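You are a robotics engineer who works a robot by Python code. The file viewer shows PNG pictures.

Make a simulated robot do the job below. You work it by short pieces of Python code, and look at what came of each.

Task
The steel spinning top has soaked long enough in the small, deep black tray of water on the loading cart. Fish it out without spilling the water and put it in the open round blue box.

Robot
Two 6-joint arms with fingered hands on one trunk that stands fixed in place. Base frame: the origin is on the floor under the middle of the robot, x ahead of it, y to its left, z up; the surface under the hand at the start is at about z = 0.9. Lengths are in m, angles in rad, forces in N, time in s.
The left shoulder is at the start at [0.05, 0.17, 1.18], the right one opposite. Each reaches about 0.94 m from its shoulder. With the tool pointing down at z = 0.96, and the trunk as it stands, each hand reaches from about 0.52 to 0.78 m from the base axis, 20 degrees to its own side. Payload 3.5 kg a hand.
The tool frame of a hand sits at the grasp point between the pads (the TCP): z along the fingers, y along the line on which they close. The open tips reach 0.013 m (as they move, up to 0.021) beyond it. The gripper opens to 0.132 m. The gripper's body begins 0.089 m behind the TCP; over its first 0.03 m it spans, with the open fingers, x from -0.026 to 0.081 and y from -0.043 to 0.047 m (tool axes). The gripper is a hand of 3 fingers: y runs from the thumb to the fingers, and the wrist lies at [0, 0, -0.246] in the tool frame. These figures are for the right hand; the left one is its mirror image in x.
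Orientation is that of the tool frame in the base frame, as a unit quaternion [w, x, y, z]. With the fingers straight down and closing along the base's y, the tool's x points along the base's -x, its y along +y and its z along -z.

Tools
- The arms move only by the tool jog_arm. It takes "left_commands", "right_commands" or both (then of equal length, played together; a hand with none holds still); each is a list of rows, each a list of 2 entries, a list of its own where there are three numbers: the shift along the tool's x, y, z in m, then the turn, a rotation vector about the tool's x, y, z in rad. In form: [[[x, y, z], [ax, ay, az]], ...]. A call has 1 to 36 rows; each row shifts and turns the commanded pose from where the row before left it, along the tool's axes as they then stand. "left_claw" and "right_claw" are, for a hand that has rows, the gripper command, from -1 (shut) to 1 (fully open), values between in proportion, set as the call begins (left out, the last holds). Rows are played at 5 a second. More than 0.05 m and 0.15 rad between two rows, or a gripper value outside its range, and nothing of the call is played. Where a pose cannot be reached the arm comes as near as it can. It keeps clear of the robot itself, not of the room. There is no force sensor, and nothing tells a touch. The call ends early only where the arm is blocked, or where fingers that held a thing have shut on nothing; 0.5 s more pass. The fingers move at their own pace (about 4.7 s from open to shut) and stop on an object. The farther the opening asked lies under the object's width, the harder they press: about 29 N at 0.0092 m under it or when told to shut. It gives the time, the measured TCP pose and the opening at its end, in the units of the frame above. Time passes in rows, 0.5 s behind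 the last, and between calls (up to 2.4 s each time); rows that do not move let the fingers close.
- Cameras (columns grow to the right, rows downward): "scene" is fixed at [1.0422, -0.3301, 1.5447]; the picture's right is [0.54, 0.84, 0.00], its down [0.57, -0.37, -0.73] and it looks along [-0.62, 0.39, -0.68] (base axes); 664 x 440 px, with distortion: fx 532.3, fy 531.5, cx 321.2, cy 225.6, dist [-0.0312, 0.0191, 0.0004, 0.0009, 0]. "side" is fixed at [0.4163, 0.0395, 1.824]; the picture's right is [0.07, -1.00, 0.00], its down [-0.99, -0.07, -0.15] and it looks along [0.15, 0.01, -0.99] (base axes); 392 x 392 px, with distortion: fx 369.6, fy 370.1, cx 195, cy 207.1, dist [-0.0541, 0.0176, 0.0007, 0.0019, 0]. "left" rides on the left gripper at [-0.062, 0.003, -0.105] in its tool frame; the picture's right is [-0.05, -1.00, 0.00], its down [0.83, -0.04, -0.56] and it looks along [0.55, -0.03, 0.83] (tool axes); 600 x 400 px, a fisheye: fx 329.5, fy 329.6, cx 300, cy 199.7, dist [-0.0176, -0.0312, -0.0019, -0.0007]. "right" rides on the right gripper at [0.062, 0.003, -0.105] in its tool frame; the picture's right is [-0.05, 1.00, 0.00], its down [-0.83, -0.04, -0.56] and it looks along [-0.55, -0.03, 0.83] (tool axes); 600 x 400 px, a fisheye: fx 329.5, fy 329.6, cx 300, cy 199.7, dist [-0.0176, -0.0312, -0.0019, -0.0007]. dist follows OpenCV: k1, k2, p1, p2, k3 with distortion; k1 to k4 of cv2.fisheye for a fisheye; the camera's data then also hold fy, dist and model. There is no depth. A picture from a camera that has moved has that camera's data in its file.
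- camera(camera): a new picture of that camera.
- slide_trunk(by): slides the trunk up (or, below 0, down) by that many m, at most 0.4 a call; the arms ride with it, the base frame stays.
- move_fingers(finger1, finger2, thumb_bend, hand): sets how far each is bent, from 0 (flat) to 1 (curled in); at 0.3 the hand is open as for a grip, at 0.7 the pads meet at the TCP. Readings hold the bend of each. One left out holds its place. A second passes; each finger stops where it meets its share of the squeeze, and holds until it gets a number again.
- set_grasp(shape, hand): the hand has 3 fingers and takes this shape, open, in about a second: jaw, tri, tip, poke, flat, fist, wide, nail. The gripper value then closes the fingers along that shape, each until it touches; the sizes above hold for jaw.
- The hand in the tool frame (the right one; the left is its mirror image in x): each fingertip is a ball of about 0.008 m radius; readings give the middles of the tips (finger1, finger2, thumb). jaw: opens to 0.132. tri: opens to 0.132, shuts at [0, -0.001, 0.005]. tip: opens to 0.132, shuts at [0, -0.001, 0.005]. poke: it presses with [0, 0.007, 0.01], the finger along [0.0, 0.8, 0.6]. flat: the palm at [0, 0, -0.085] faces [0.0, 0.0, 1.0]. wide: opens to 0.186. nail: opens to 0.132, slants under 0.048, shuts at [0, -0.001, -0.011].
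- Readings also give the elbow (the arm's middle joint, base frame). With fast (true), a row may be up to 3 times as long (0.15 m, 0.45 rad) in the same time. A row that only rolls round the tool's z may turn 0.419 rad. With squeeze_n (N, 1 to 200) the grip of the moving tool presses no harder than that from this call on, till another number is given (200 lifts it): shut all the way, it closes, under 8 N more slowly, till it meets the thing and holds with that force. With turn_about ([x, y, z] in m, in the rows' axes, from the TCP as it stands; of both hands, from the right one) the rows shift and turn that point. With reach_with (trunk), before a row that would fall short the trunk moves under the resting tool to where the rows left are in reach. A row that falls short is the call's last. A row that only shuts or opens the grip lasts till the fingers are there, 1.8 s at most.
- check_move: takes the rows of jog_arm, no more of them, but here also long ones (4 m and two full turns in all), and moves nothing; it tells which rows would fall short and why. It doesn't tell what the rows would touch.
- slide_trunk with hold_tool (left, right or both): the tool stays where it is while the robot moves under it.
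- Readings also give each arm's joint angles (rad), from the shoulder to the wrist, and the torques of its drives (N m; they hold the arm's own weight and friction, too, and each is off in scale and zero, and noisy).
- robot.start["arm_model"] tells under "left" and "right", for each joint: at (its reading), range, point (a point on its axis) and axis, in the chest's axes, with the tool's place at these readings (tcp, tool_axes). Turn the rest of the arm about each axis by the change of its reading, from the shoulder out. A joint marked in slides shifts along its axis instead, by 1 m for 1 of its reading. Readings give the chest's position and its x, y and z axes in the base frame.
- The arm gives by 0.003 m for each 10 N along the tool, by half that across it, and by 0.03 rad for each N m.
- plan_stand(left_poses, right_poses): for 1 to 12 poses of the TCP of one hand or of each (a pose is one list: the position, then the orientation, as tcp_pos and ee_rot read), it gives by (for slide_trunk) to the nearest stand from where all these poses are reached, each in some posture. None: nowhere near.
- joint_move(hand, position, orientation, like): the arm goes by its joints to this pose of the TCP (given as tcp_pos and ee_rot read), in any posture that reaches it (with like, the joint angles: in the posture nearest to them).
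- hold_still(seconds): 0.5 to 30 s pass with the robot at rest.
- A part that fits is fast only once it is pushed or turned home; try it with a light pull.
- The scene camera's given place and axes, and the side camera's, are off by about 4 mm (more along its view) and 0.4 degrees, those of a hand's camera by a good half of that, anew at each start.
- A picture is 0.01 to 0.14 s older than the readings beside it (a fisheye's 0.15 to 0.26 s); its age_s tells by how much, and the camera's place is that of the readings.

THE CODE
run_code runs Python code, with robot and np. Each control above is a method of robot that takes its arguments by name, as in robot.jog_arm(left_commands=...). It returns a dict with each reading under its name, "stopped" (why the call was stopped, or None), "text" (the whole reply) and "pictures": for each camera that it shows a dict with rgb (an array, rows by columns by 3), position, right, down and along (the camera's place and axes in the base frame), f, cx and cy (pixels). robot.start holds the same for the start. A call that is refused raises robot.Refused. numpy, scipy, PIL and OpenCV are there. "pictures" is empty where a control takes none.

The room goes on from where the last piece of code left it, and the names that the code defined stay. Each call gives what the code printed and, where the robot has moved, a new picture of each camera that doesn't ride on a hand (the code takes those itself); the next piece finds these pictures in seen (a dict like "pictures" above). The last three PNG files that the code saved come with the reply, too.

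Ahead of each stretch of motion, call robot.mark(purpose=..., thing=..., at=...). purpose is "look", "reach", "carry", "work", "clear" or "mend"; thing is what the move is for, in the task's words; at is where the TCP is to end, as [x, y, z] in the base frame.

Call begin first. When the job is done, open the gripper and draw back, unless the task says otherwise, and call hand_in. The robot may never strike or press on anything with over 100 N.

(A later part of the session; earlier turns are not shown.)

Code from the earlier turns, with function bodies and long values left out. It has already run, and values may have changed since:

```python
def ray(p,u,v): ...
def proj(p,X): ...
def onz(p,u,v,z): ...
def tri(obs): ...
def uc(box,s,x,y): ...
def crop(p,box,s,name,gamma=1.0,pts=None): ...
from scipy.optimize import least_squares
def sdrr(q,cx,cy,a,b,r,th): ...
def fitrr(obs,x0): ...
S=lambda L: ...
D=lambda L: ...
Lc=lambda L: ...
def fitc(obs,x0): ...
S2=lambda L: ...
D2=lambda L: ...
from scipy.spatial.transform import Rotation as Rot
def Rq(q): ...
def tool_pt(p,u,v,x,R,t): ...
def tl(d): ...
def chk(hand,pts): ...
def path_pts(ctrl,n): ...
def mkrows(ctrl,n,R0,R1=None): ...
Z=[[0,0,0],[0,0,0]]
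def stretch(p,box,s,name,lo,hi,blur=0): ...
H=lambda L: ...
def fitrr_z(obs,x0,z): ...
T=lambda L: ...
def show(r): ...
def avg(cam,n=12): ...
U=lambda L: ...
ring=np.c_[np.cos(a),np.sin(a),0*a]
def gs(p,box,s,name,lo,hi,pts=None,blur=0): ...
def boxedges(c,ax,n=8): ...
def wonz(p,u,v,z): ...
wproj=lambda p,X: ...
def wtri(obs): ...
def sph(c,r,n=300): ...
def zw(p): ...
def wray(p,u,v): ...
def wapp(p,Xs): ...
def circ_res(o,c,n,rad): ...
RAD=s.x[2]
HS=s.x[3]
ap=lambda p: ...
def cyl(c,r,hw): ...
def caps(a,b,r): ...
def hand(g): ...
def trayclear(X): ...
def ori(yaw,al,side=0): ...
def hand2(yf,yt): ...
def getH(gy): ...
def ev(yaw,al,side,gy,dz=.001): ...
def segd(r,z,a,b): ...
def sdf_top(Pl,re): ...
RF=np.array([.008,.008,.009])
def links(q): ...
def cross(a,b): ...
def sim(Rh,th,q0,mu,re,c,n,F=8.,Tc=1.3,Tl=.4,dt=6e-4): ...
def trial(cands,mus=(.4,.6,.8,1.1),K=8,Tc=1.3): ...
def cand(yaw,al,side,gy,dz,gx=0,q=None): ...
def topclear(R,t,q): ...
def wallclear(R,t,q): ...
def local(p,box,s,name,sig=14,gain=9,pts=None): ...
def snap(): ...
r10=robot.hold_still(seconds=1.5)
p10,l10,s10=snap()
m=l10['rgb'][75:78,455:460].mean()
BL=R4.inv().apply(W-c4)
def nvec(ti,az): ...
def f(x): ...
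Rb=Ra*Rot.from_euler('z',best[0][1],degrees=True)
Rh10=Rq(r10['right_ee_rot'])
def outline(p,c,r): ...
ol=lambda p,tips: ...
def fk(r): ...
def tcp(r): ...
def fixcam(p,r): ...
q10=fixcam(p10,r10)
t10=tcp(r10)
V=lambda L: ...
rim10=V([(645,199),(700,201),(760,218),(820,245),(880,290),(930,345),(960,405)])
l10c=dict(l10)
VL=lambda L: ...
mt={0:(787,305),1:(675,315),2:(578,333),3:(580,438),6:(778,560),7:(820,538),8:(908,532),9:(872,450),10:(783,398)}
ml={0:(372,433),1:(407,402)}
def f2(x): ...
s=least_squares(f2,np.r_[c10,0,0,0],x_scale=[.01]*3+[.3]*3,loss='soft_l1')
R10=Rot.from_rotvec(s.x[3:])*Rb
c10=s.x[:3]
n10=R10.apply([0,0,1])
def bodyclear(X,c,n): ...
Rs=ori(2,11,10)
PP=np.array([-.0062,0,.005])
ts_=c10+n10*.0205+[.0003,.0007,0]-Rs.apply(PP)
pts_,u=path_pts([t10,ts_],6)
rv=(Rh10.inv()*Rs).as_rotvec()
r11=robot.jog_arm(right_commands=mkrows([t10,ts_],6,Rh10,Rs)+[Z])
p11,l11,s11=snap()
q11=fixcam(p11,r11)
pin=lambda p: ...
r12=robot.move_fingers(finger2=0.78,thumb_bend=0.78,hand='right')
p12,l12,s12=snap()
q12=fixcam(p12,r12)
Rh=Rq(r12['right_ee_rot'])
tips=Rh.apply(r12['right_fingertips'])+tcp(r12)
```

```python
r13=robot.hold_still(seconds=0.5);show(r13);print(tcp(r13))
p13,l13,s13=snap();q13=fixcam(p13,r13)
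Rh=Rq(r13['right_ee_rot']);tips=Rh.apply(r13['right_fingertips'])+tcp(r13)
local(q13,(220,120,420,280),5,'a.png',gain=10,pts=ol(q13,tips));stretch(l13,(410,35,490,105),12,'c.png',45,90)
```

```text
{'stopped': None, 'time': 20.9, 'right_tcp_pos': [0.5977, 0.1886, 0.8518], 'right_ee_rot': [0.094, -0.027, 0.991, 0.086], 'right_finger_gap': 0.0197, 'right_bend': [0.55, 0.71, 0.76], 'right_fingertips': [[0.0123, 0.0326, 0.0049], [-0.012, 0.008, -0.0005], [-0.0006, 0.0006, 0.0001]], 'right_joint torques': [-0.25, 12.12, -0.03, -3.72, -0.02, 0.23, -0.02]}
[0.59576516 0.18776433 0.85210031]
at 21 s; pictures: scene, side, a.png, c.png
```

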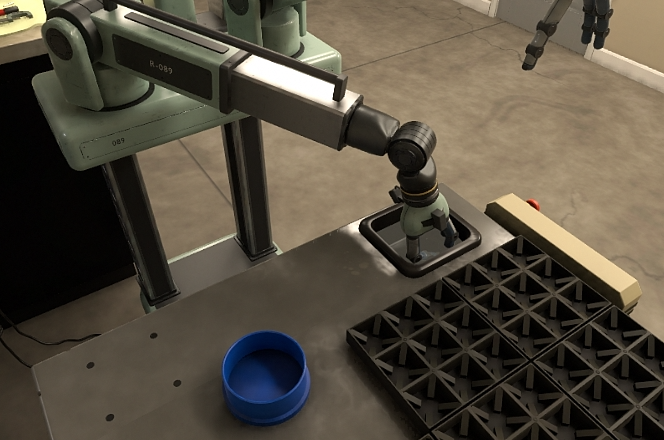

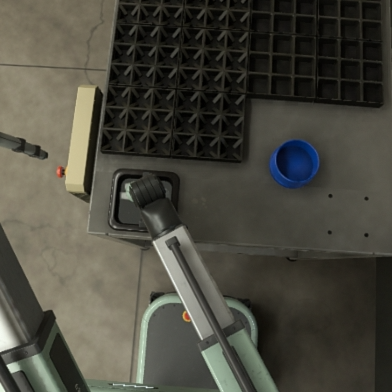

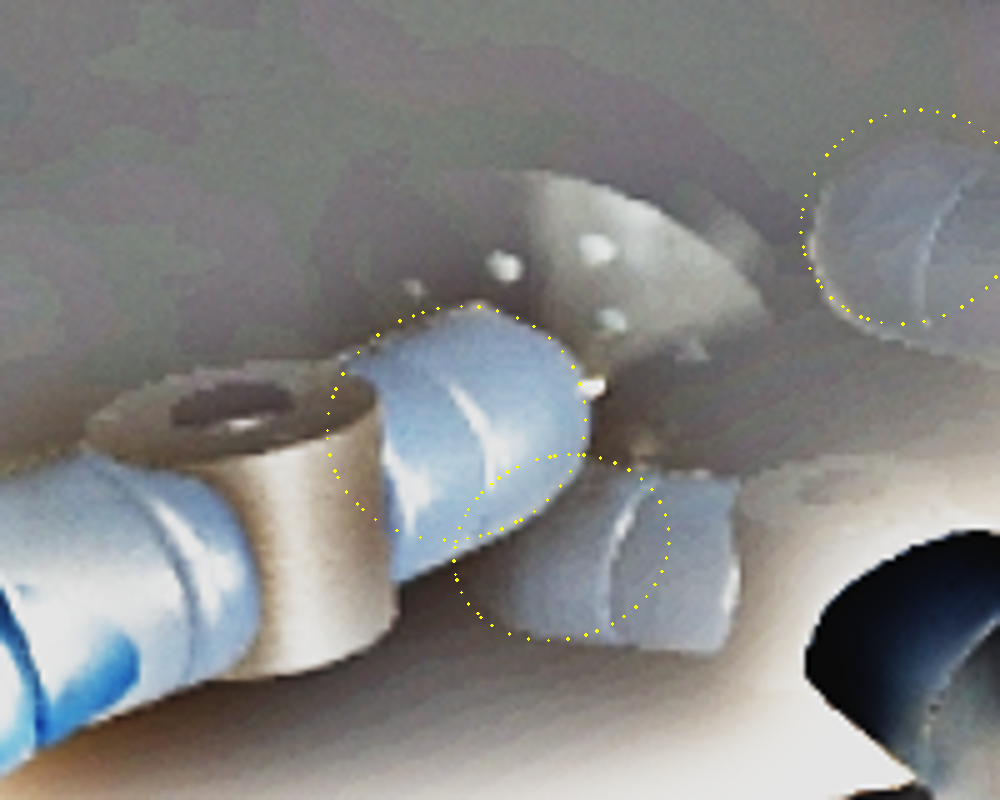

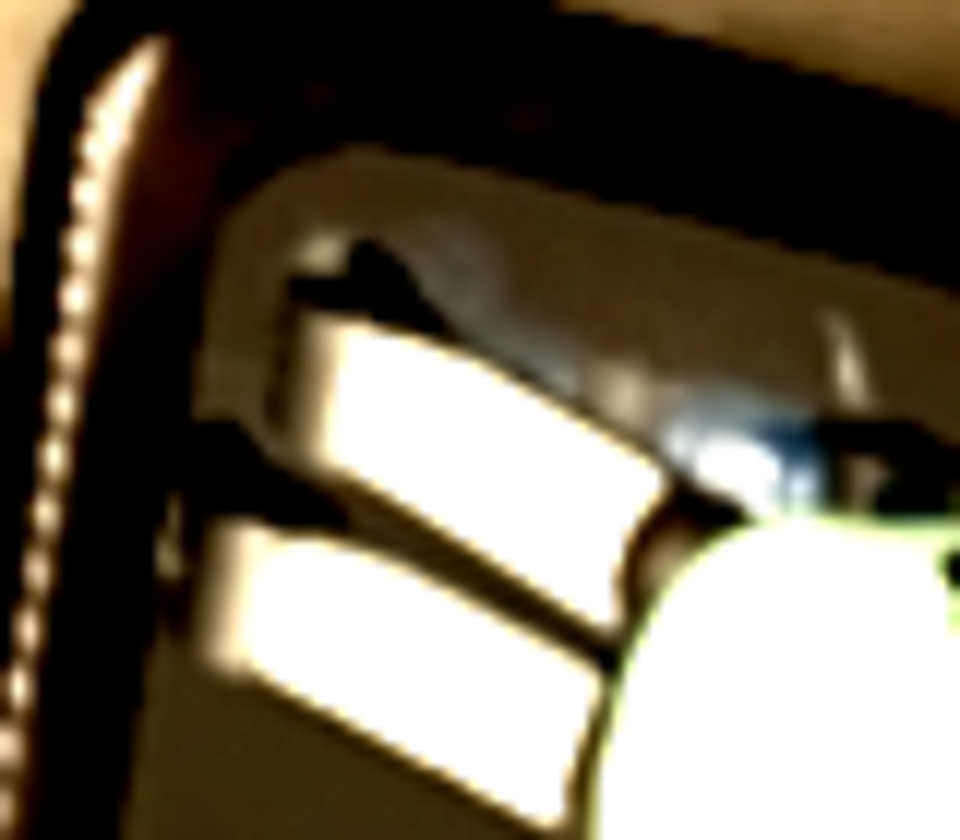

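```python
r14=robot.jog_arm(right_commands=[Z]*7,right_claw=-0.24);show(r14);print(tcp(r14))
p14,l14,s14=snap();q14=fixcam(p14,r14);l14['cx']-=.3;l14['cy']-=.6
Rh=Rq(r14['right_ee_rot']);tips=Rh.apply(r14['right_fingertips'])+tcp(r14)
b14=(240,115,420,265)
local(q14,b14,6,'a.png',gain=12,pts=ol(q14,tips)+ap(q14));gs(l14,(410,35,490,105),12,'c.png',m-6,m+14,ap(l14)+ol(l14,tips))
```

```text
{'stopped': None, 'time': 22.7, 'right_tcp_pos': [0.5979, 0.1886, 0.8515], 'right_ee_rot': [0.094, -0.027, 0.991, 0.086], 'right_finger_gap': 0.0497, 'right_bend': [0.55, 0.55, 0.55], 'right_fingertips': [[0.0123, 0.0326, 0.0049], [-0.0116, 0.0335, 0.006], [-0.0004, -0.0345, 0.0037]], 'right_joint torques': [-0.37, 12.2, -0.2, -3.89, 0.09, 0.2, -0.08]}
[0.59583249 0.18776433 0.85204073]
at 23 s; pictures: scene, side, a.png, c.png
```

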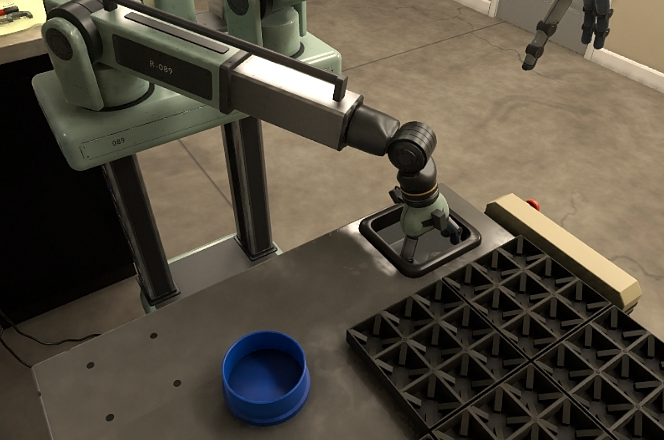

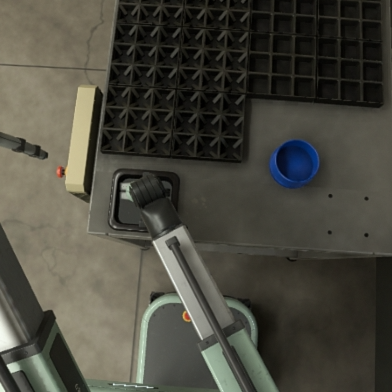

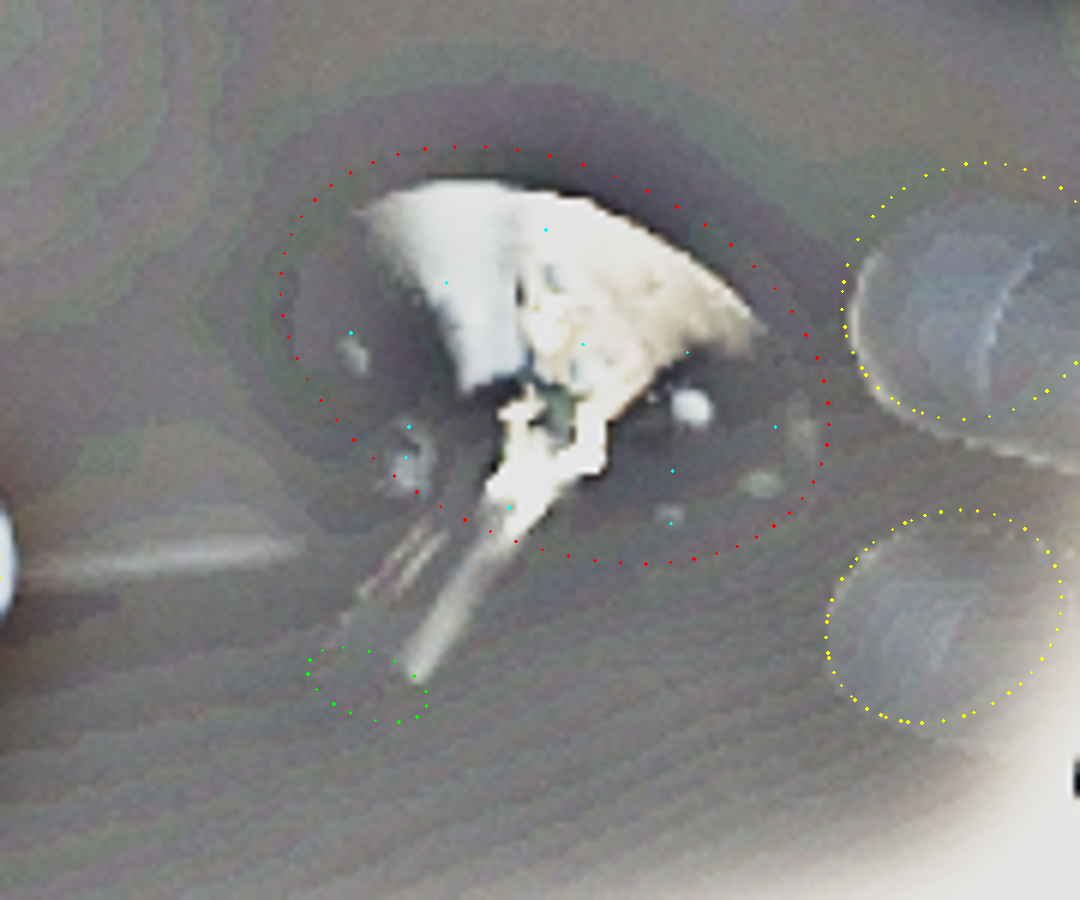

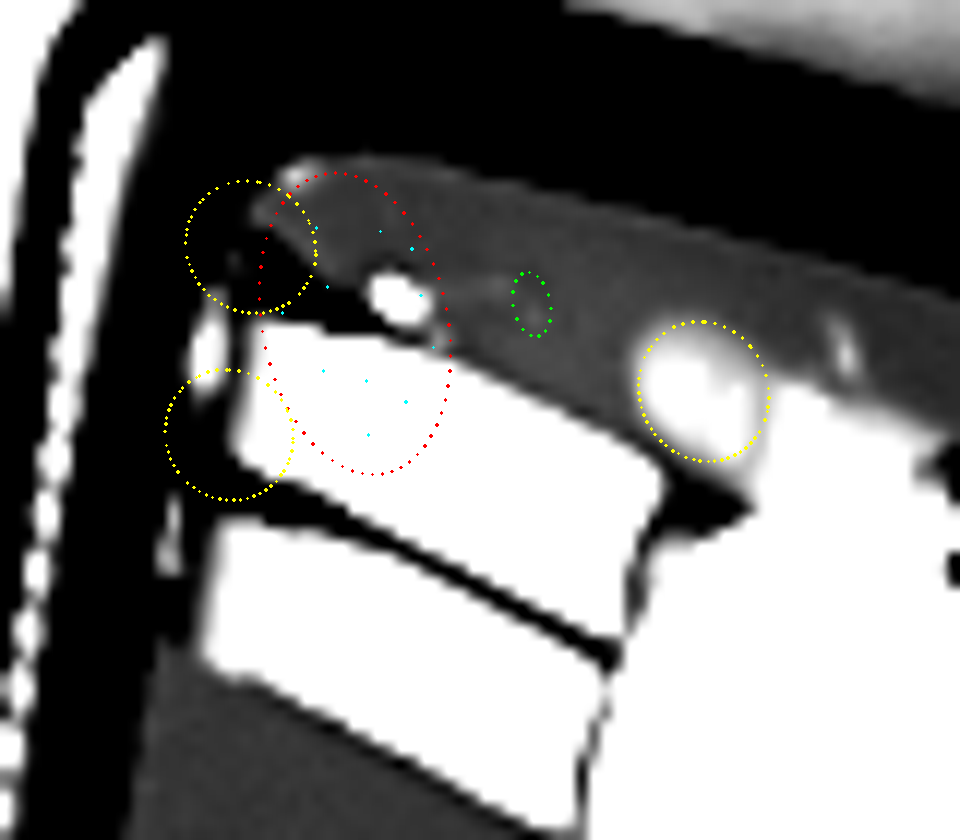

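```python
V=lambda L:[(q14,*uc(b14,6,*q)) for q in L]
rim14=V([(357,212),(400,190),(450,180),(520,187),(590,203),(660,238),(720,280),(765,328),(815,425)])
def axdist(o,c,n):
    O,d=wray(*o);m_=np.cross(d,n);return (c-O)@m_/np.linalg.norm(m_)
mt={2:(353,352),8:(763,484),9:(692,408),7:(670,514)}
def f3(x):
    c=x[:3];R=Rot.from_rotvec(x[3:])*R10;n=R.apply([0,0,1]);res=[circ_res(o,c,n,RAD)*2200 for o in rim14]
    pp=wproj(q14,c+R.apply(BL))
    for i in mt: res+=list((pp[i]-V([mt[i]])[0][1:])*.5)
    res+=[axdist(V([(392,665)])[0],c,n)*2000,axdist(V([(465,545)])[0],c,n)*1500]
    res+=[(c[2]-.8303)*2000,(np.degrees(np.arccos(n[2]))-36)*.7];return res
s=least_squares(f3,np.r_[c10,0,0,0],x_scale=[.01]*3+[.3]*3);R14=Rot.from_rotvec(s.x[3:])*R10;c14=s.x[:3];n14=R14.apply([0,0,1])
print(c14.round(4),n14.round(3),np.degrees(np.arccos(n14[2])),np.degrees(np.arctan2(n14[1],n14[0])),np.round(s.fun,1),'stem end',c14+n14*HS)
pt=[('red',c14+R14.apply(ring*RAD)),('lime',np.vstack([c14+R14.apply(ring[::3]*.004+[0,0,h]) for h in (HS,.017)])),('cyan',c14+R14.apply(BL))]
l14=avg('left',30);l14['late']=True;l14['cx']-=.3;l14['cy']-=.6
local(q14,b14,6,'a.png',gain=25,pts=ap(q14));mm=l14['rgb'][56:59,458:462].mean();gs(l14,(432,45,477,80),22,'c.png',mm-3,mm+5,ap(l14)+ol(l14,tips))
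PP=np.array([-.0063,.002,.0003])
for ax_ in (.017,.0185):
 for yaw,al,side in [(2,11,10),(2,11,13),(6,11,12),(6,8,13)]:
    R=ori(yaw,al,side);t=c14+n14*ax_-R.apply(PP);line=R.apply([-.48,.877,0])
    f2c=[round(1000*(bodyclear(R.apply([-.012,y,.0055*(y-.013)/.02])+t,c14,n14)[0]-.008),1).item() for y in (.033,.027,.021,.016)]
    f1c=round(1000*(bodyclear(R.apply([.012,.033,.005])+t,c14,n14)[0]-.008),1)
    print(ax_,yaw,al,side,t.round(4),(wallclear(R,t,[.033,.033,.034])*1000).round(1),'line.n',round(line@n14,2),'f2',f2c,'f1',f1c)
```

```text
[0.6003 0.1995 0.8303] [ 0.265 -0.527  0.807] 36.1595476883955 -63.36306225212501 [-0.6  0.2  0.6  0.1  0.4 -0.1 -0.2 -0.5 -0.3  0.1  0.2  0.2 -0.1 -0.
 -0.3 -0.9  0.3  0.5 -0.1 -0.1  0.1] stem end [0.60806764 0.18404749 0.85395711]
0.017 2 11 10 [0.5987 0.1883 0.8427] [ 4.1  0.9 16.2 19.4 24.5] line.n -0.16 f2 [1.7, -0.3, 1.2, 2.5] f1 0.8
0.017 2 11 13 [0.5987 0.1883 0.8426] [ 1.9  2.3 15.4 15.  23.1] line.n -0.12 f2 [2.6, 0.8, 2.0, 2.9] f1 1.6
0.017 6 11 12 [0.5989 0.1879 0.8427] [ 1.4  3.1 17.3 13.5 23.2] line.n -0.16 f2 [1.8, -0.2, 1.2, 2.5] f1 1.4
0.017 6 8 13 [0.5988 0.1879 0.843 ] [ 0.7  2.9 23.5 11.  21.2] line.n -0.17 f2 [1.9, -0.0, 1.3, 2.5] f1 2.2
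0.0185 2 11 10 [0.5991 0.1875 0.8439] [ 3.4  1.4 17.4 18.8 25.7] line.n -0.16 f2 [2.2, 1.0, 2.5, 3.2] f1 0.5
0.0185 2 11 13 [0.5991 0.1875 0.8438] [ 1.2  2.8 16.5 14.3 24.2] line.n -0.12 f2 [3.3, 2.1, 3.4, 3.6] f1 1.5
0.0185 6 11 12 [0.5993 0.1871 0.8439] [ 0.7  3.8 18.4 12.9 24.4] line.n -0.16 f2 [2.3, 1.1, 2.6, 3.2] f1 1.3
0.0185 6 8 13 [0.5992 0.1871 0.8442] [-0.1  3.5 24.6 11.9 22.3] line.n -0.17 f2 [2.5, 1.3, 2.7, 3.2] f1 2.2
at 23 s; pictures: a.png, c.png
```

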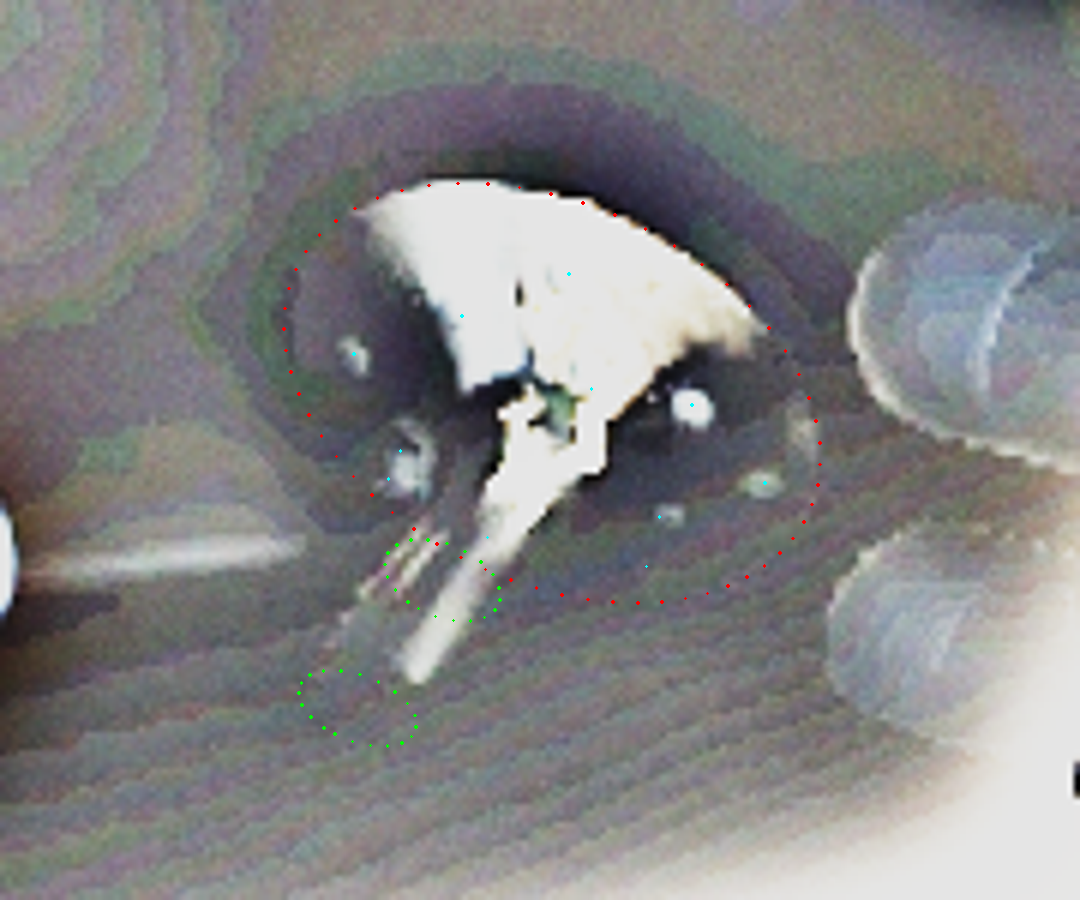

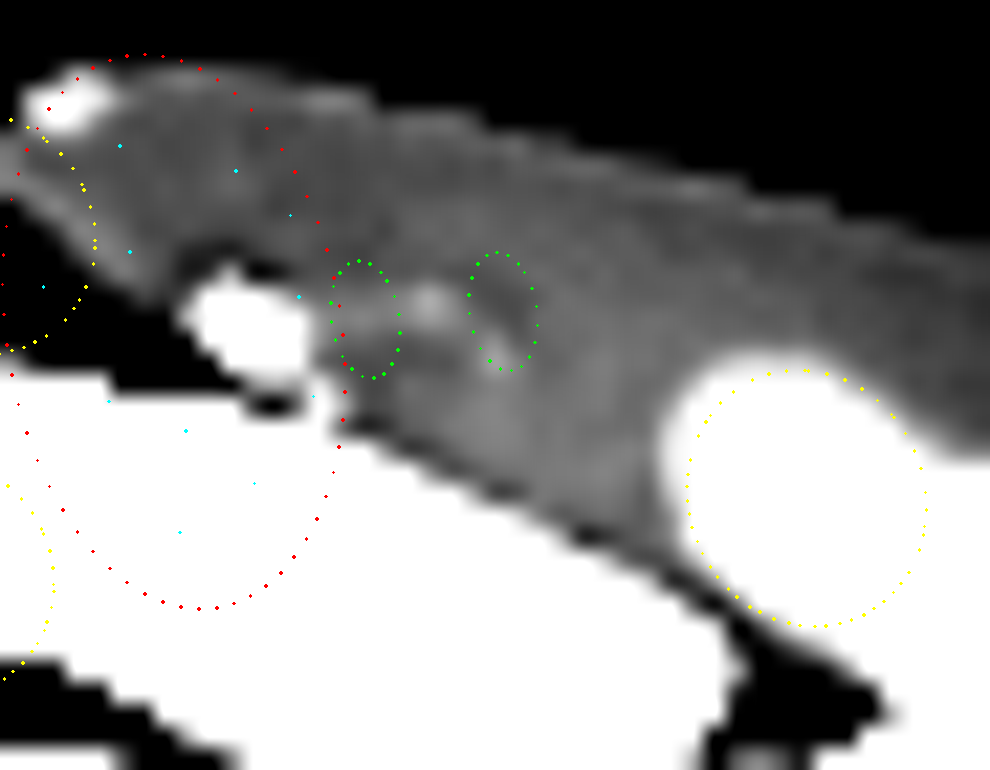

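```python
Rs=ori(2,11,11.5);ts_=c14+n14*.0178-Rs.apply(PP)
robot.mark(purpose="mend",thing="steel spinning top",at=ts_.tolist())
r15=robot.move_fingers(finger1=0.535,finger2=0.635,thumb_bend=0.625,hand='right');show(r15);print(tcp(r15),ts_)
r16=robot.jog_arm(right_commands=mkrows([tcp(r15),ts_],3,Rq(r15['right_ee_rot']),Rs)+[Z]);show(r16);print(tcp(r16))
p16,l16,s16=snap();q16=fixcam(p16,r16);l16['cx']-=.3;l16['cy']-=.6
Rh=Rq(r16['right_ee_rot']);tips=Rh.apply(r16['right_fingertips'])+tcp(r16);X=Rh.apply(PP)+tcp(r16)
line=Rh.apply([-.48,.877,0]);uu=np.cross(n14,line);uu/=np.linalg.norm(uu)
print('axial, along line, across',np.linalg.solve(np.c_[n14,line,uu],X-c14))
pin=lambda p:[('magenta',wapp(p,sph(X,.0004,20)))]
local(q16,b14,6,'a.png',gain=14,pts=ol(q16,tips)+ap(q16)+pin(q16));gs(l16,(432,45,477,80),22,'c.png',mm-5,mm+15,ap(l16)+ol(l16,tips)+pin(l16))
```

```text
{'stopped': None, 'time': 23.8, 'right_tcp_pos': [0.5979, 0.1886, 0.8515], 'right_ee_rot': [0.094, -0.027, 0.991, 0.086], 'right_finger_gap': 0.0441, 'right_bend': [0.53, 0.62, 0.62], 'right_fingertips': [[0.0125, 0.035, 0.0053], [-0.0122, 0.0203, 0.0061], [0.0001, -0.0219, 0.0039]], 'right_joint torques': [-0.62, 12.38, -0.22, -3.98, 0.1, 0.2, -0.06]}
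[0.59583249 0.18776433 0.85204073] [0.59892388 0.1879023  0.84333194]
{'stopped': None, 'time': 25.2, 'right_tcp_pos': [0.5989, 0.1882, 0.8427], 'right_ee_rot': [0.092, -0.024, 0.99, 0.103], 'right_finger_gap': 0.0441, 'right_bend': [0.53, 0.64, 0.62], 'right_fingertips': [[0.0125, 0.035, 0.0053], [-0.0114, 0.0192, 0.0058], [0.0001, -0.0219, 0.0039]], 'right_joint torques': [-0.32, 12.05, -0.18, -5.03, 0.07, 0.01, -0.06]}
[0.59967716 0.18859783 0.84248938]
axial, along line, across [ 0.0170396   0.00056194 -0.00086777]
at 25 s; pictures: scene, side, a.png, c.png
```

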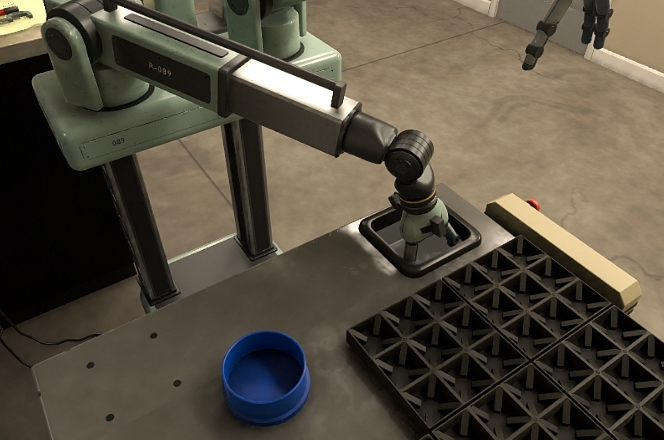

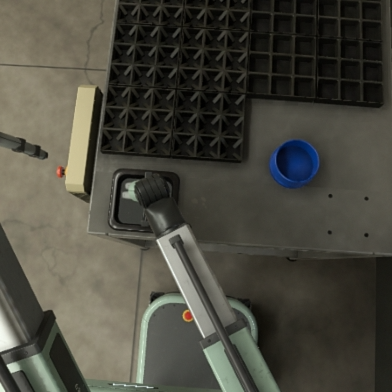

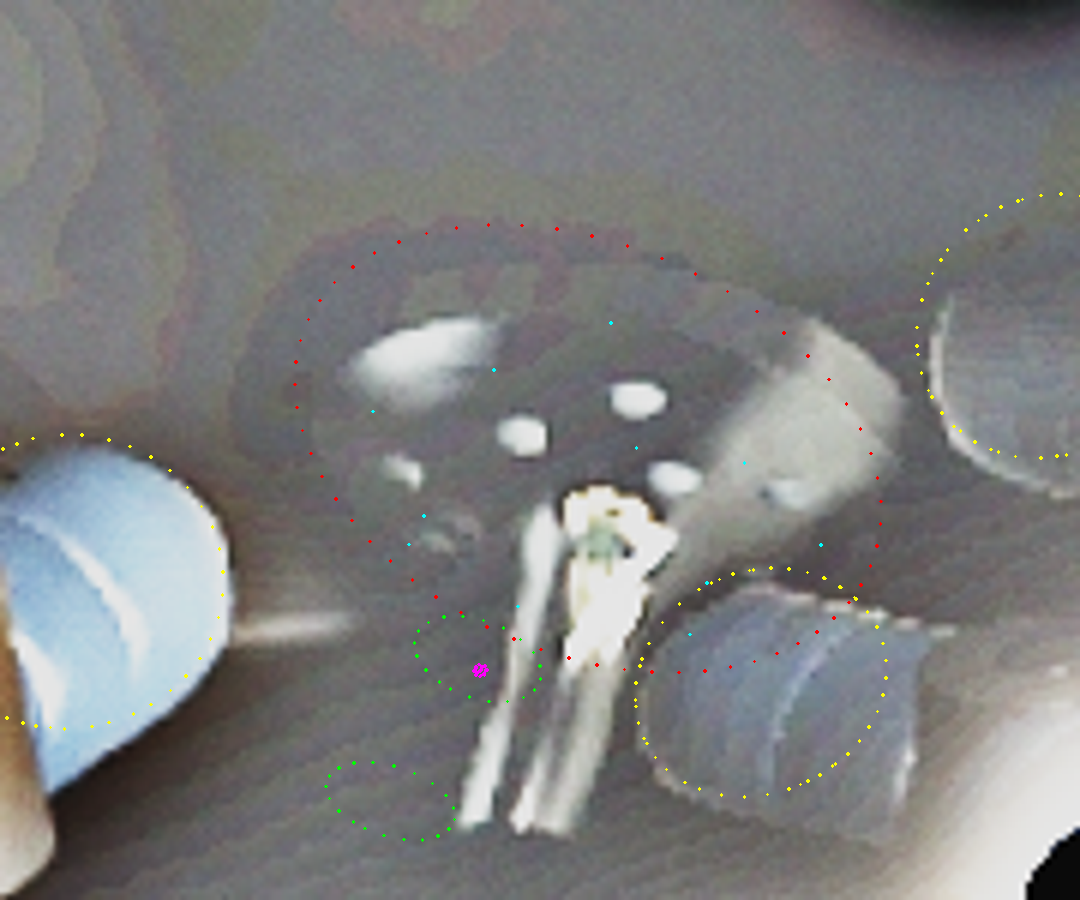

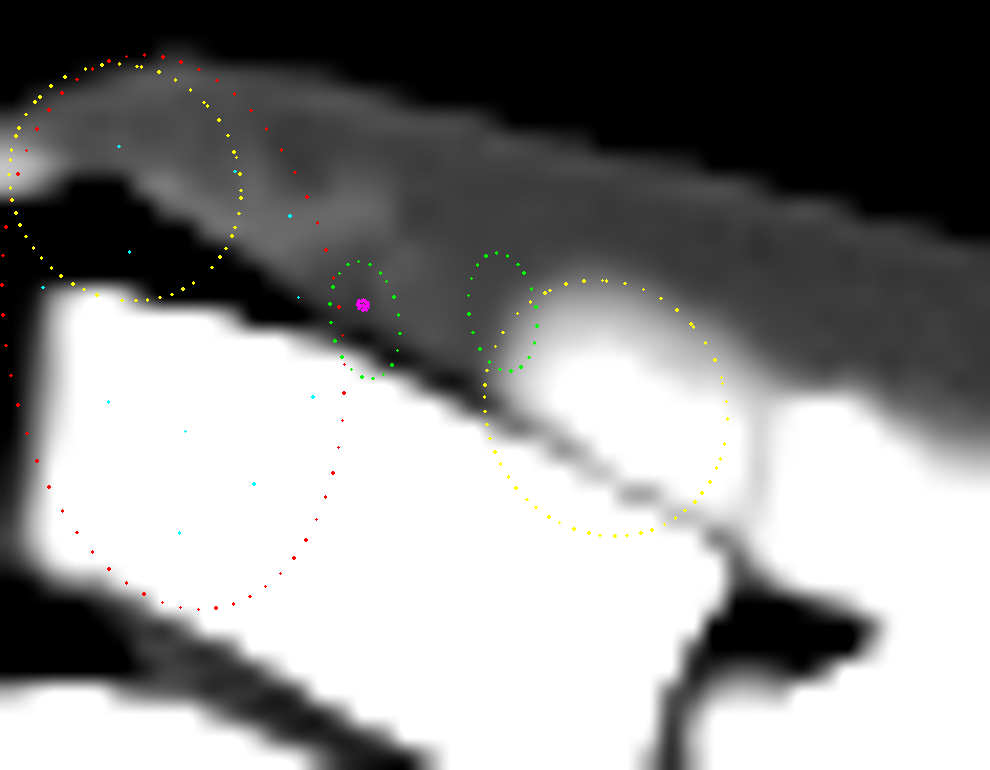

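```python
V=lambda L:[(q16,*uc(b14,6,*q)) for q in L]
mt={0:(638,399),1:(523,436),2:(402,471),10:(675,479),9:(790,493),3:(455,535)}
def f3(x):
    c=x[:3];R=Rot.from_rotvec(x[3:])*R14;n=R.apply([0,0,1]);res=[]
    pp=wproj(q16,c+R.apply(BL))
    for i in mt: res+=list((pp[i]-V([mt[i]])[0][1:])*(.7 if i!=3 else .3))
    res+=[axdist(V([(517,825)])[0],c,n)*2000,axdist(V([(563,670)])[0],c,n)*2000]
    o=V([(517,828)])[0];O,d=wray(*o);e=-(d-n*(d@n));e/=np.linalg.norm(e)
    res+=list((wproj(q16,c+n*.0285+.004*e)[0]-o[1:])*.7)
    o=(l16,*uc((432,45),22,395,210));O,d=wray(*o);e=-(d-n*(d@n));e/=np.linalg.norm(e)
    res+=list((wproj(l16,c+n*.0285+.004*e)[0]-o[1:])*1.)
    return res
s=least_squares(f3,np.r_[c14,0,0,0],x_scale=[.01]*3+[.3]*3);R16=Rot.from_rotvec(s.x[3:])*R14;c16=s.x[:3];n16=R16.apply([0,0,1])
print(c16.round(4),n16.round(3),np.degrees(np.arccos(n16[2])),np.degrees(np.arctan2(n16[1],n16[0])),np.round(s.fun,1),'stem end',c16+n16*HS)
ct=Rh.inv().apply(c16-tcp(r16));nt=Rh.inv().apply(n16);print('tool',ct.round(4),nt.round(3))
for h in (.012,.016,.02,.024,.028): print(h,(ct+nt*h).round(4))
for tp_ in r16['right_fingertips']:
    d=tp_-ct;print('tip axial, radial',round(d@nt,4),round(np.linalg.norm(d-nt*(d@nt)),4))
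pt=[('red',c16+R16.apply(ring*RAD)),('lime',np.vstack([c16+R16.apply(ring[::3]*.004+[0,0,h]) for h in (.0285,.017)])),('cyan',c16+R16.apply(BL))]
local(q16,(220,125,420,285),5,'a.png',gain=14,pts=ol(q16,tips)+ap(q16));gs(l16,(425,40,477,80),19,'c.png',mm-5,mm+10,ap(l16)+ol(l16,tips))
```

```text
[0.6024 0.2017 0.83  ] [ 0.441 -0.37   0.818] 35.13193030591888 -40.035447825592065 [ 0.2 -1.7  0.3 -0.2 -0.3 -0.3  0.2  1.5 -0.9 -0.5  0.3  0.9 -0.  -0.5
 -0.4  0.8 -0.4 -0.3] stem end [0.61537599 0.19082037 0.8539595 ]
tool [-0.0007  0.0101  0.0153] [-0.575 -0.228 -0.786]
0.012 [-0.0077  0.0074  0.0058]
0.016 [-0.01    0.0065  0.0027]
0.02 [-0.0123  0.0055 -0.0004]
0.024 [-0.0146  0.0046 -0.0036]
0.028 [-0.0169  0.0037 -0.0067]
tip axial, radial -0.0055 0.0294
tip axial, radial 0.0115 0.0124
tip axial, radial 0.0157 0.0301
at 25 s; pictures: a.png, c.png
```

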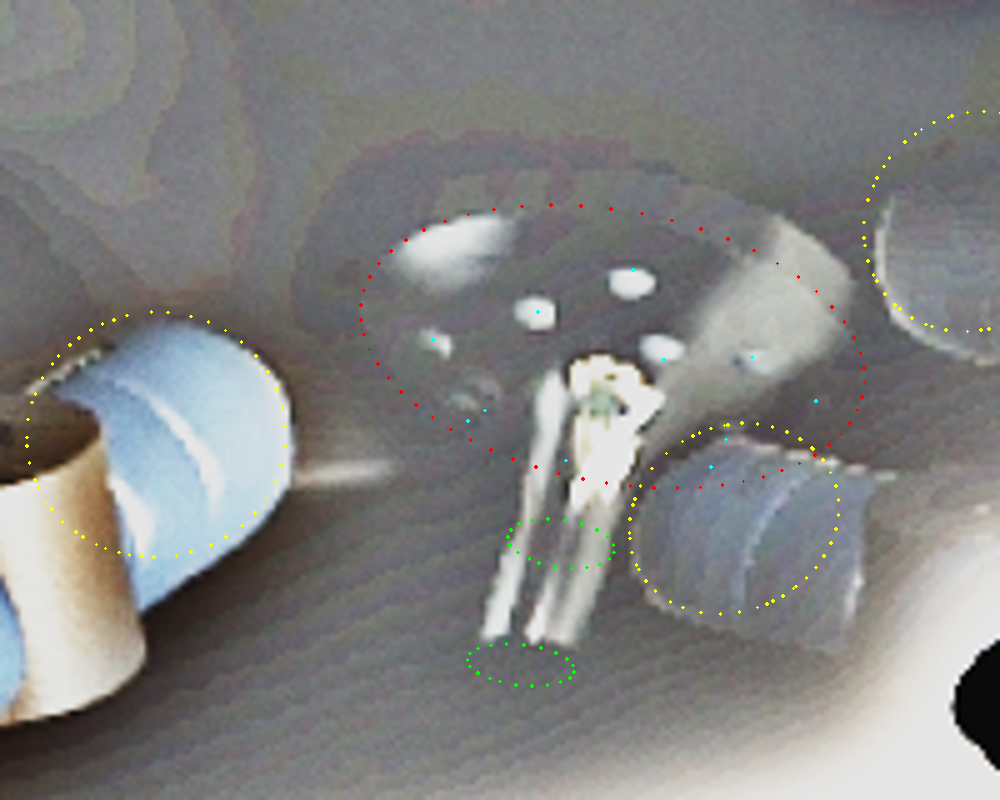

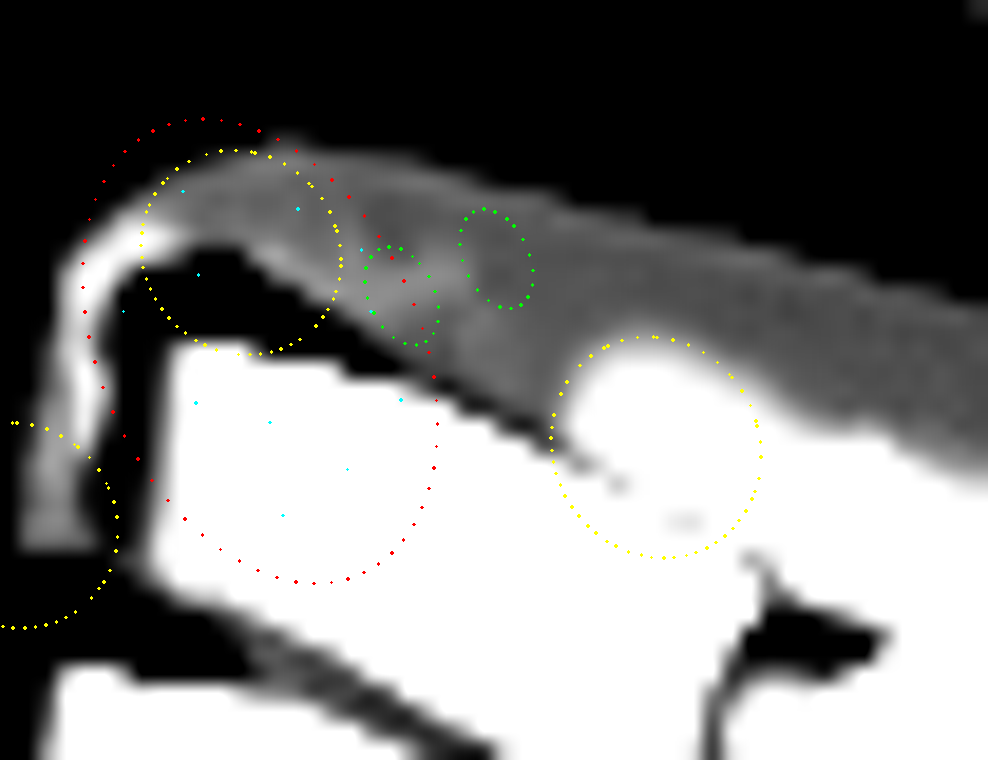

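```python
r17=robot.move_fingers(finger2=0.675,thumb_bend=0.665,hand='right');show(r17);print(tcp(r17))
p17,l17,s17=snap();q17=fixcam(p17,r17);l17['cx']-=.3;l17['cy']-=.6
Rh=Rq(r17['right_ee_rot']);tips=Rh.apply(r17['right_fingertips'])+tcp(r17);X=(tips[1]+tips[2])/2
b17=(220,125,420,285)
local(q17,b17,5,'a.png',gain=14,pts=ol(q17,tips)+pin(q17));gs(l17,(425,40,477,80),19,'c.png',mm-5,mm+14,ol(l17,tips)+pin(l17))
```

```text
{'stopped': None, 'time': 26.6, 'right_tcp_pos': [0.5985, 0.188, 0.8425], 'right_ee_rot': [0.092, -0.024, 0.99, 0.102], 'right_finger_gap': 0.0377, 'right_bend': [0.53, 0.68, 0.66], 'right_fingertips': [[0.0125, 0.035, 0.0053], [-0.0122, 0.0123, 0.0043], [-0.0004, -0.0163, 0.0037]], 'right_joint torques': [-0.39, 12.47, -0.05, -4.58, 0.13, 0.15, -0.04]}
[0.59978969 0.18840542 0.84246884]
at 27 s; pictures: scene, side, a.png, c.png
```

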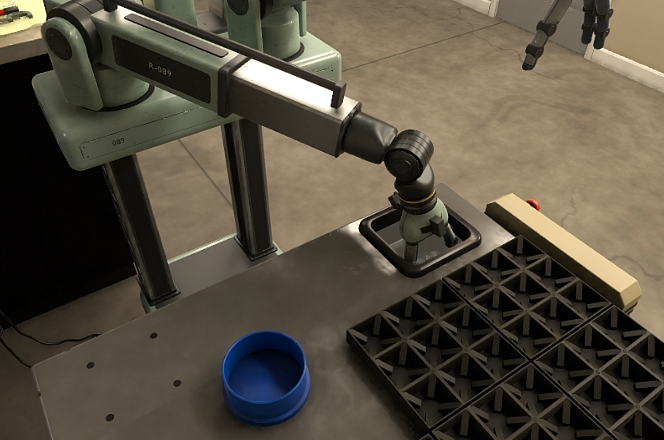

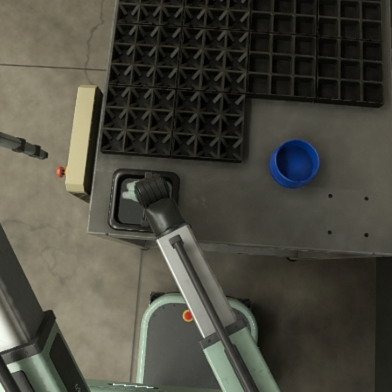

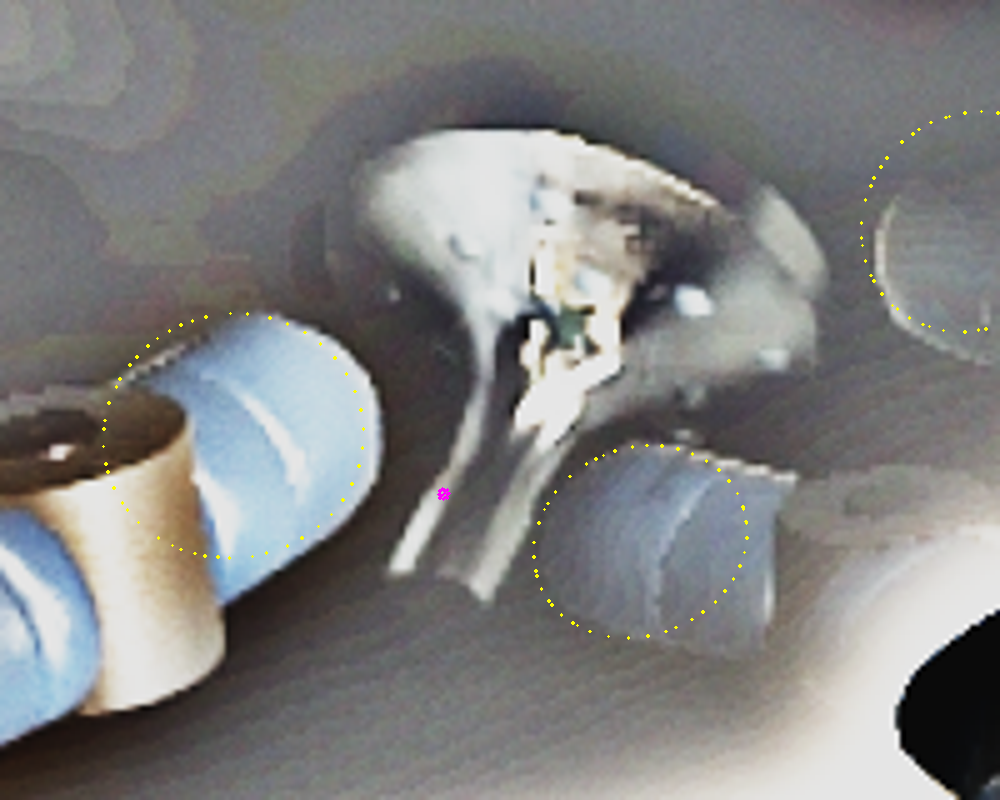

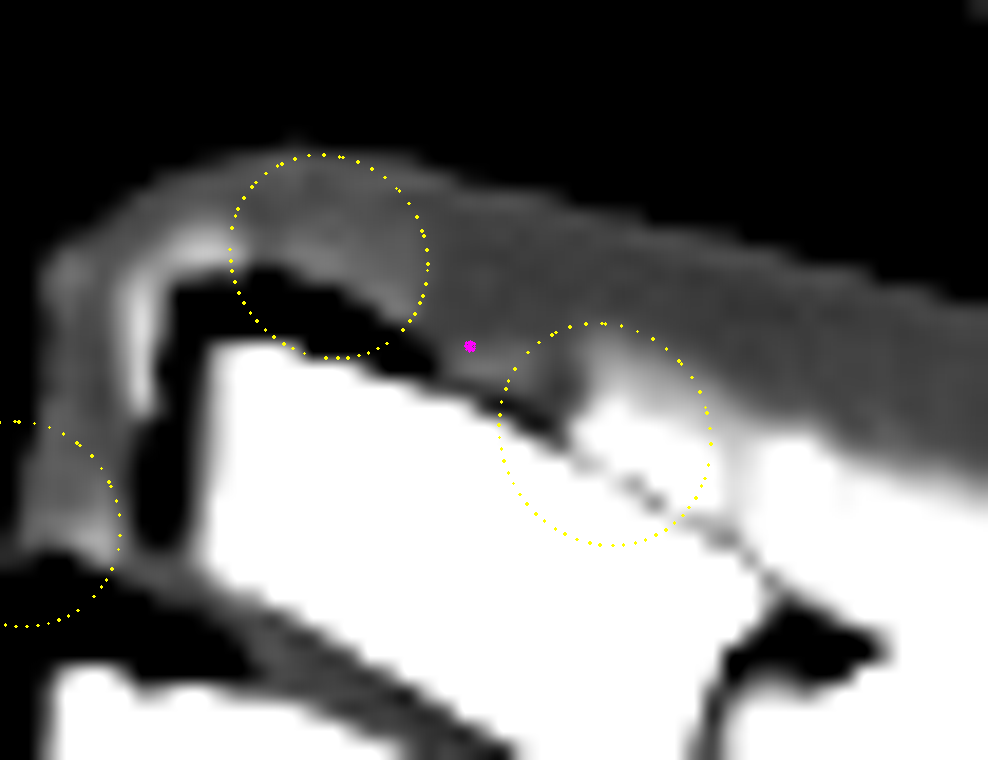

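```python
V=lambda L:[(q17,*uc(b17,5,*q)) for q in L]
mt={0:(545,200),1:(465,245),2:(394,293),10:(592,281),9:(692,302),8:(772,357),7:(693,392)}
rim17=V([(400,147),(440,131),(500,128),(560,135),(620,155),(680,183),(720,208),(815,335)])
def f3(x):
    c=x[:3];R=Rot.from_rotvec(x[3:])*R14;n=R.apply([0,0,1]);res=[circ_res(o,c,n,RAD)*1500 for o in rim17]
    pp=wproj(q17,c+R.apply(BL))
    for i in mt: res+=list((pp[i]-V([mt[i]])[0][1:])*.6)
    res+=[axdist(V([(440,583)])[0],c,n)*2000,axdist(V([(495,475)])[0],c,n)*2000]
    o=V([(445,573)])[0];O,d=wray(*o);e=-(d-n*(d@n));e/=np.linalg.norm(e)
    res+=list((wproj(q17,c+n*.0285+.004*e)[0]-o[1:])*.7)
    o=(l17,*uc((425,40),19,560,380));res+=list((wproj(l17,c+n*.0285)[0]-o[1:])*1.)
    return res
s=least_squares(f3,np.r_[c14,0,0,0],x_scale=[.01]*3+[.3]*3);R17=Rot.from_rotvec(s.x[3:])*R14;c17=s.x[:3];n17=R17.apply([0,0,1])
print(c17.round(4),n17.round(3),np.degrees(np.arccos(n17[2])),np.degrees(np.arctan2(n17[1],n17[0])),np.round(s.fun,1))
ct=Rh.inv().apply(c17-tcp(r17));nt=Rh.inv().apply(n17);print('tool',ct.round(4),nt.round(3))
ln=np.array([-.48,.877,0]);uu=np.cross(nt,ln);uu/=np.linalg.norm(uu)
print('u',uu,'pinch point: axial, along, across',np.linalg.solve(np.c_[nt,ln,uu],np.array([-.0063,.001,.0042])-ct))
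for tp_ in r17['right_fingertips']:
    d=tp_-ct;print('tip axial, radial',round(d@nt,4),round(np.linalg.norm(d-nt*(d@nt)),4))
pt=[('red',c17+R17.apply(ring*RAD)),('lime',np.vstack([c17+R17.apply(ring[::3]*.004+[0,0,h]) for h in (.0285,.015)])),('cyan',c17+R17.apply(BL))]
local(q17,b17,5,'a.png',gain=14,pts=ol(q17,tips)+ap(q17));gs(l17,(425,40,477,80),19,'c.png',mm-5,mm+14,ol(l17,tips)+ap(l17))
```

```text
[0.5994 0.1987 0.8284] [ 0.334 -0.499  0.8  ] 36.88656551042778 -56.22759768047902 [-0.3  0.1 -0.2 -0.2 -0.7 -0.8 -0.8 -0.4  0.5 -0.5  0.3  0.5 -0.1  0.5
  0.   1.8 -0.7 -0.8  0.1 -0.4 -0.9  0.8  0.2 -0.1 -0.8  1.1 -0.3 -1.7]
tool [0.0027 0.0073 0.0156] [-0.463 -0.352 -0.813]
u [ 0.71627057  0.3920295  -0.57729484] pinch point: axial, along, across [ 0.01568067  0.000166   -0.0023655 ]
tip axial, radial -0.0059 0.0306
tip axial, radial 0.0143 0.013
tip axial, radial 0.0194 0.0182
at 27 s; pictures: a.png, c.png
```

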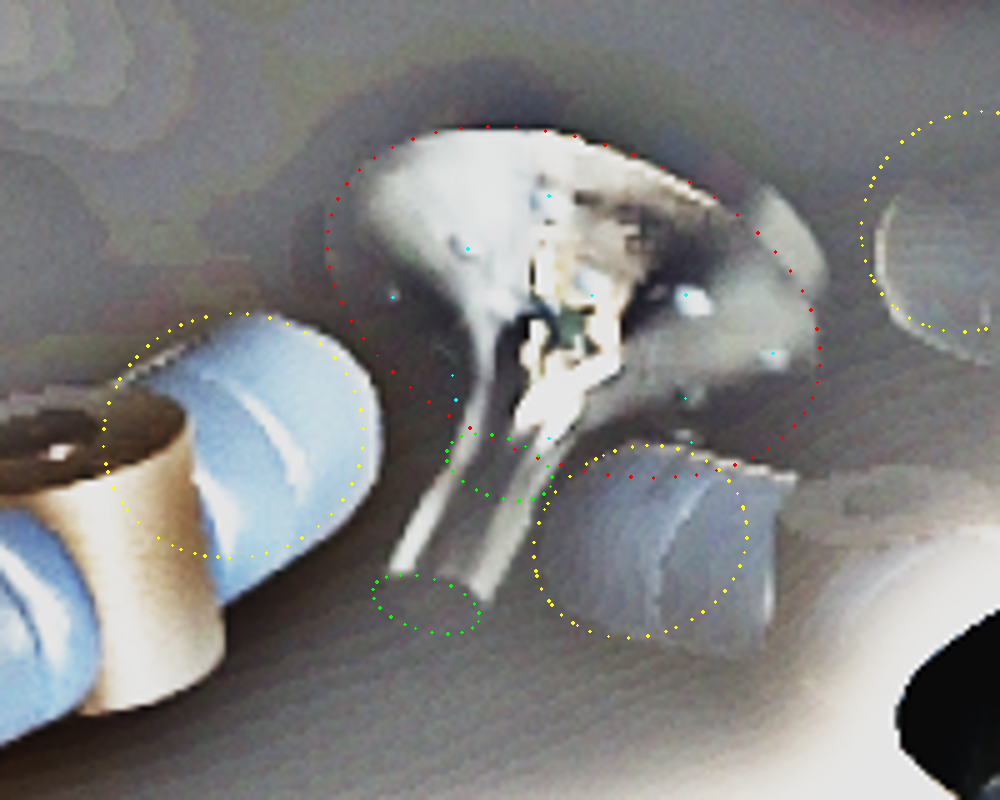

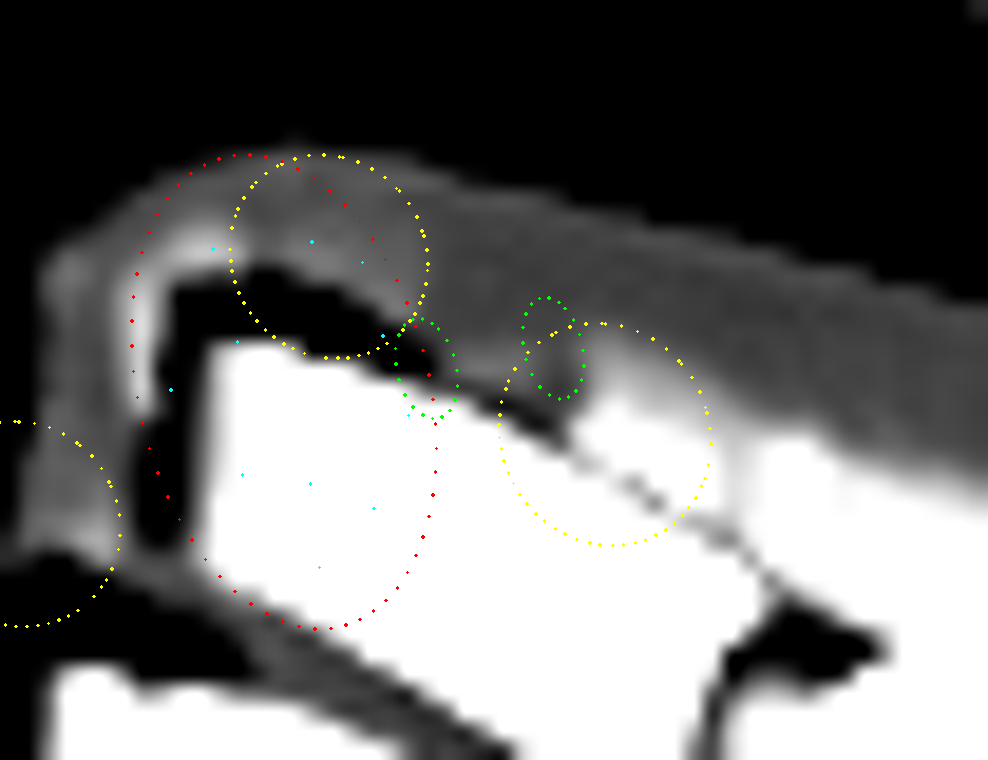

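```python
r18=robot.jog_arm(right_commands=[[[.0025,.0014,-.0012],[0,0,0]]]);show(r18);print(tcp(r18)-tcp(r17))
r19=robot.move_fingers(finger2=0.705,thumb_bend=0.72,hand='right');show(r19);print(tcp(r19))
p19,l19,s19=snap();q19=fixcam(p19,r19);l19['cx']-=.3;l19['cy']-=.6
Rh=Rq(r19['right_ee_rot']);tips=Rh.apply(r19['right_fingertips'])+tcp(r19);X=(tips[1]+tips[2])/2
local(q19,b17,5,'a.png',gain=14,pts=ol(q19,tips)+pin(q19));gs(l19,(425,40,477,80),19,'c.png',mm-5,mm+14,ol(l19,tips)+pin(l19))
```

```text
{'stopped': None, 'time': 27.7, 'right_tcp_pos': [0.597, 0.1892, 0.8441], 'right_ee_rot': [0.092, -0.024, 0.99, 0.103], 'right_finger_gap': 0.0377, 'right_bend': [0.53, 0.67, 0.66], 'right_fingertips': [[0.0125, 0.035, 0.0053], [-0.0113, 0.0129, 0.0047], [-0.0004, -0.0163, 0.0037]], 'right_joint torques': [-1.27, 12.03, -0.16, -4.76, 0.16, 0.16, -0.02]}
[-3.86872804e-03 -5.49559617e-05  1.97236333e-03]
{'stopped': None, 'time': 29.2, 'right_tcp_pos': [0.5966, 0.1892, 0.8439], 'right_ee_rot': [0.092, -0.024, 0.99, 0.103], 'right_finger_gap': 0.028, 'right_bend': [0.53, 0.69, 0.72], 'right_fingertips': [[0.0125, 0.035, 0.0053], [-0.0126, 0.0085, 0.0055], [0.0004, -0.0059, 0.0031]], 'right_joint torques': [-0.74, 12.46, -0.25, -4.0, 0.26, 0.26, -0.09]}
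[0.59592096 0.18835046 0.8444412 ]
at 29 s; pictures: scene, side, a.png, c.png
```

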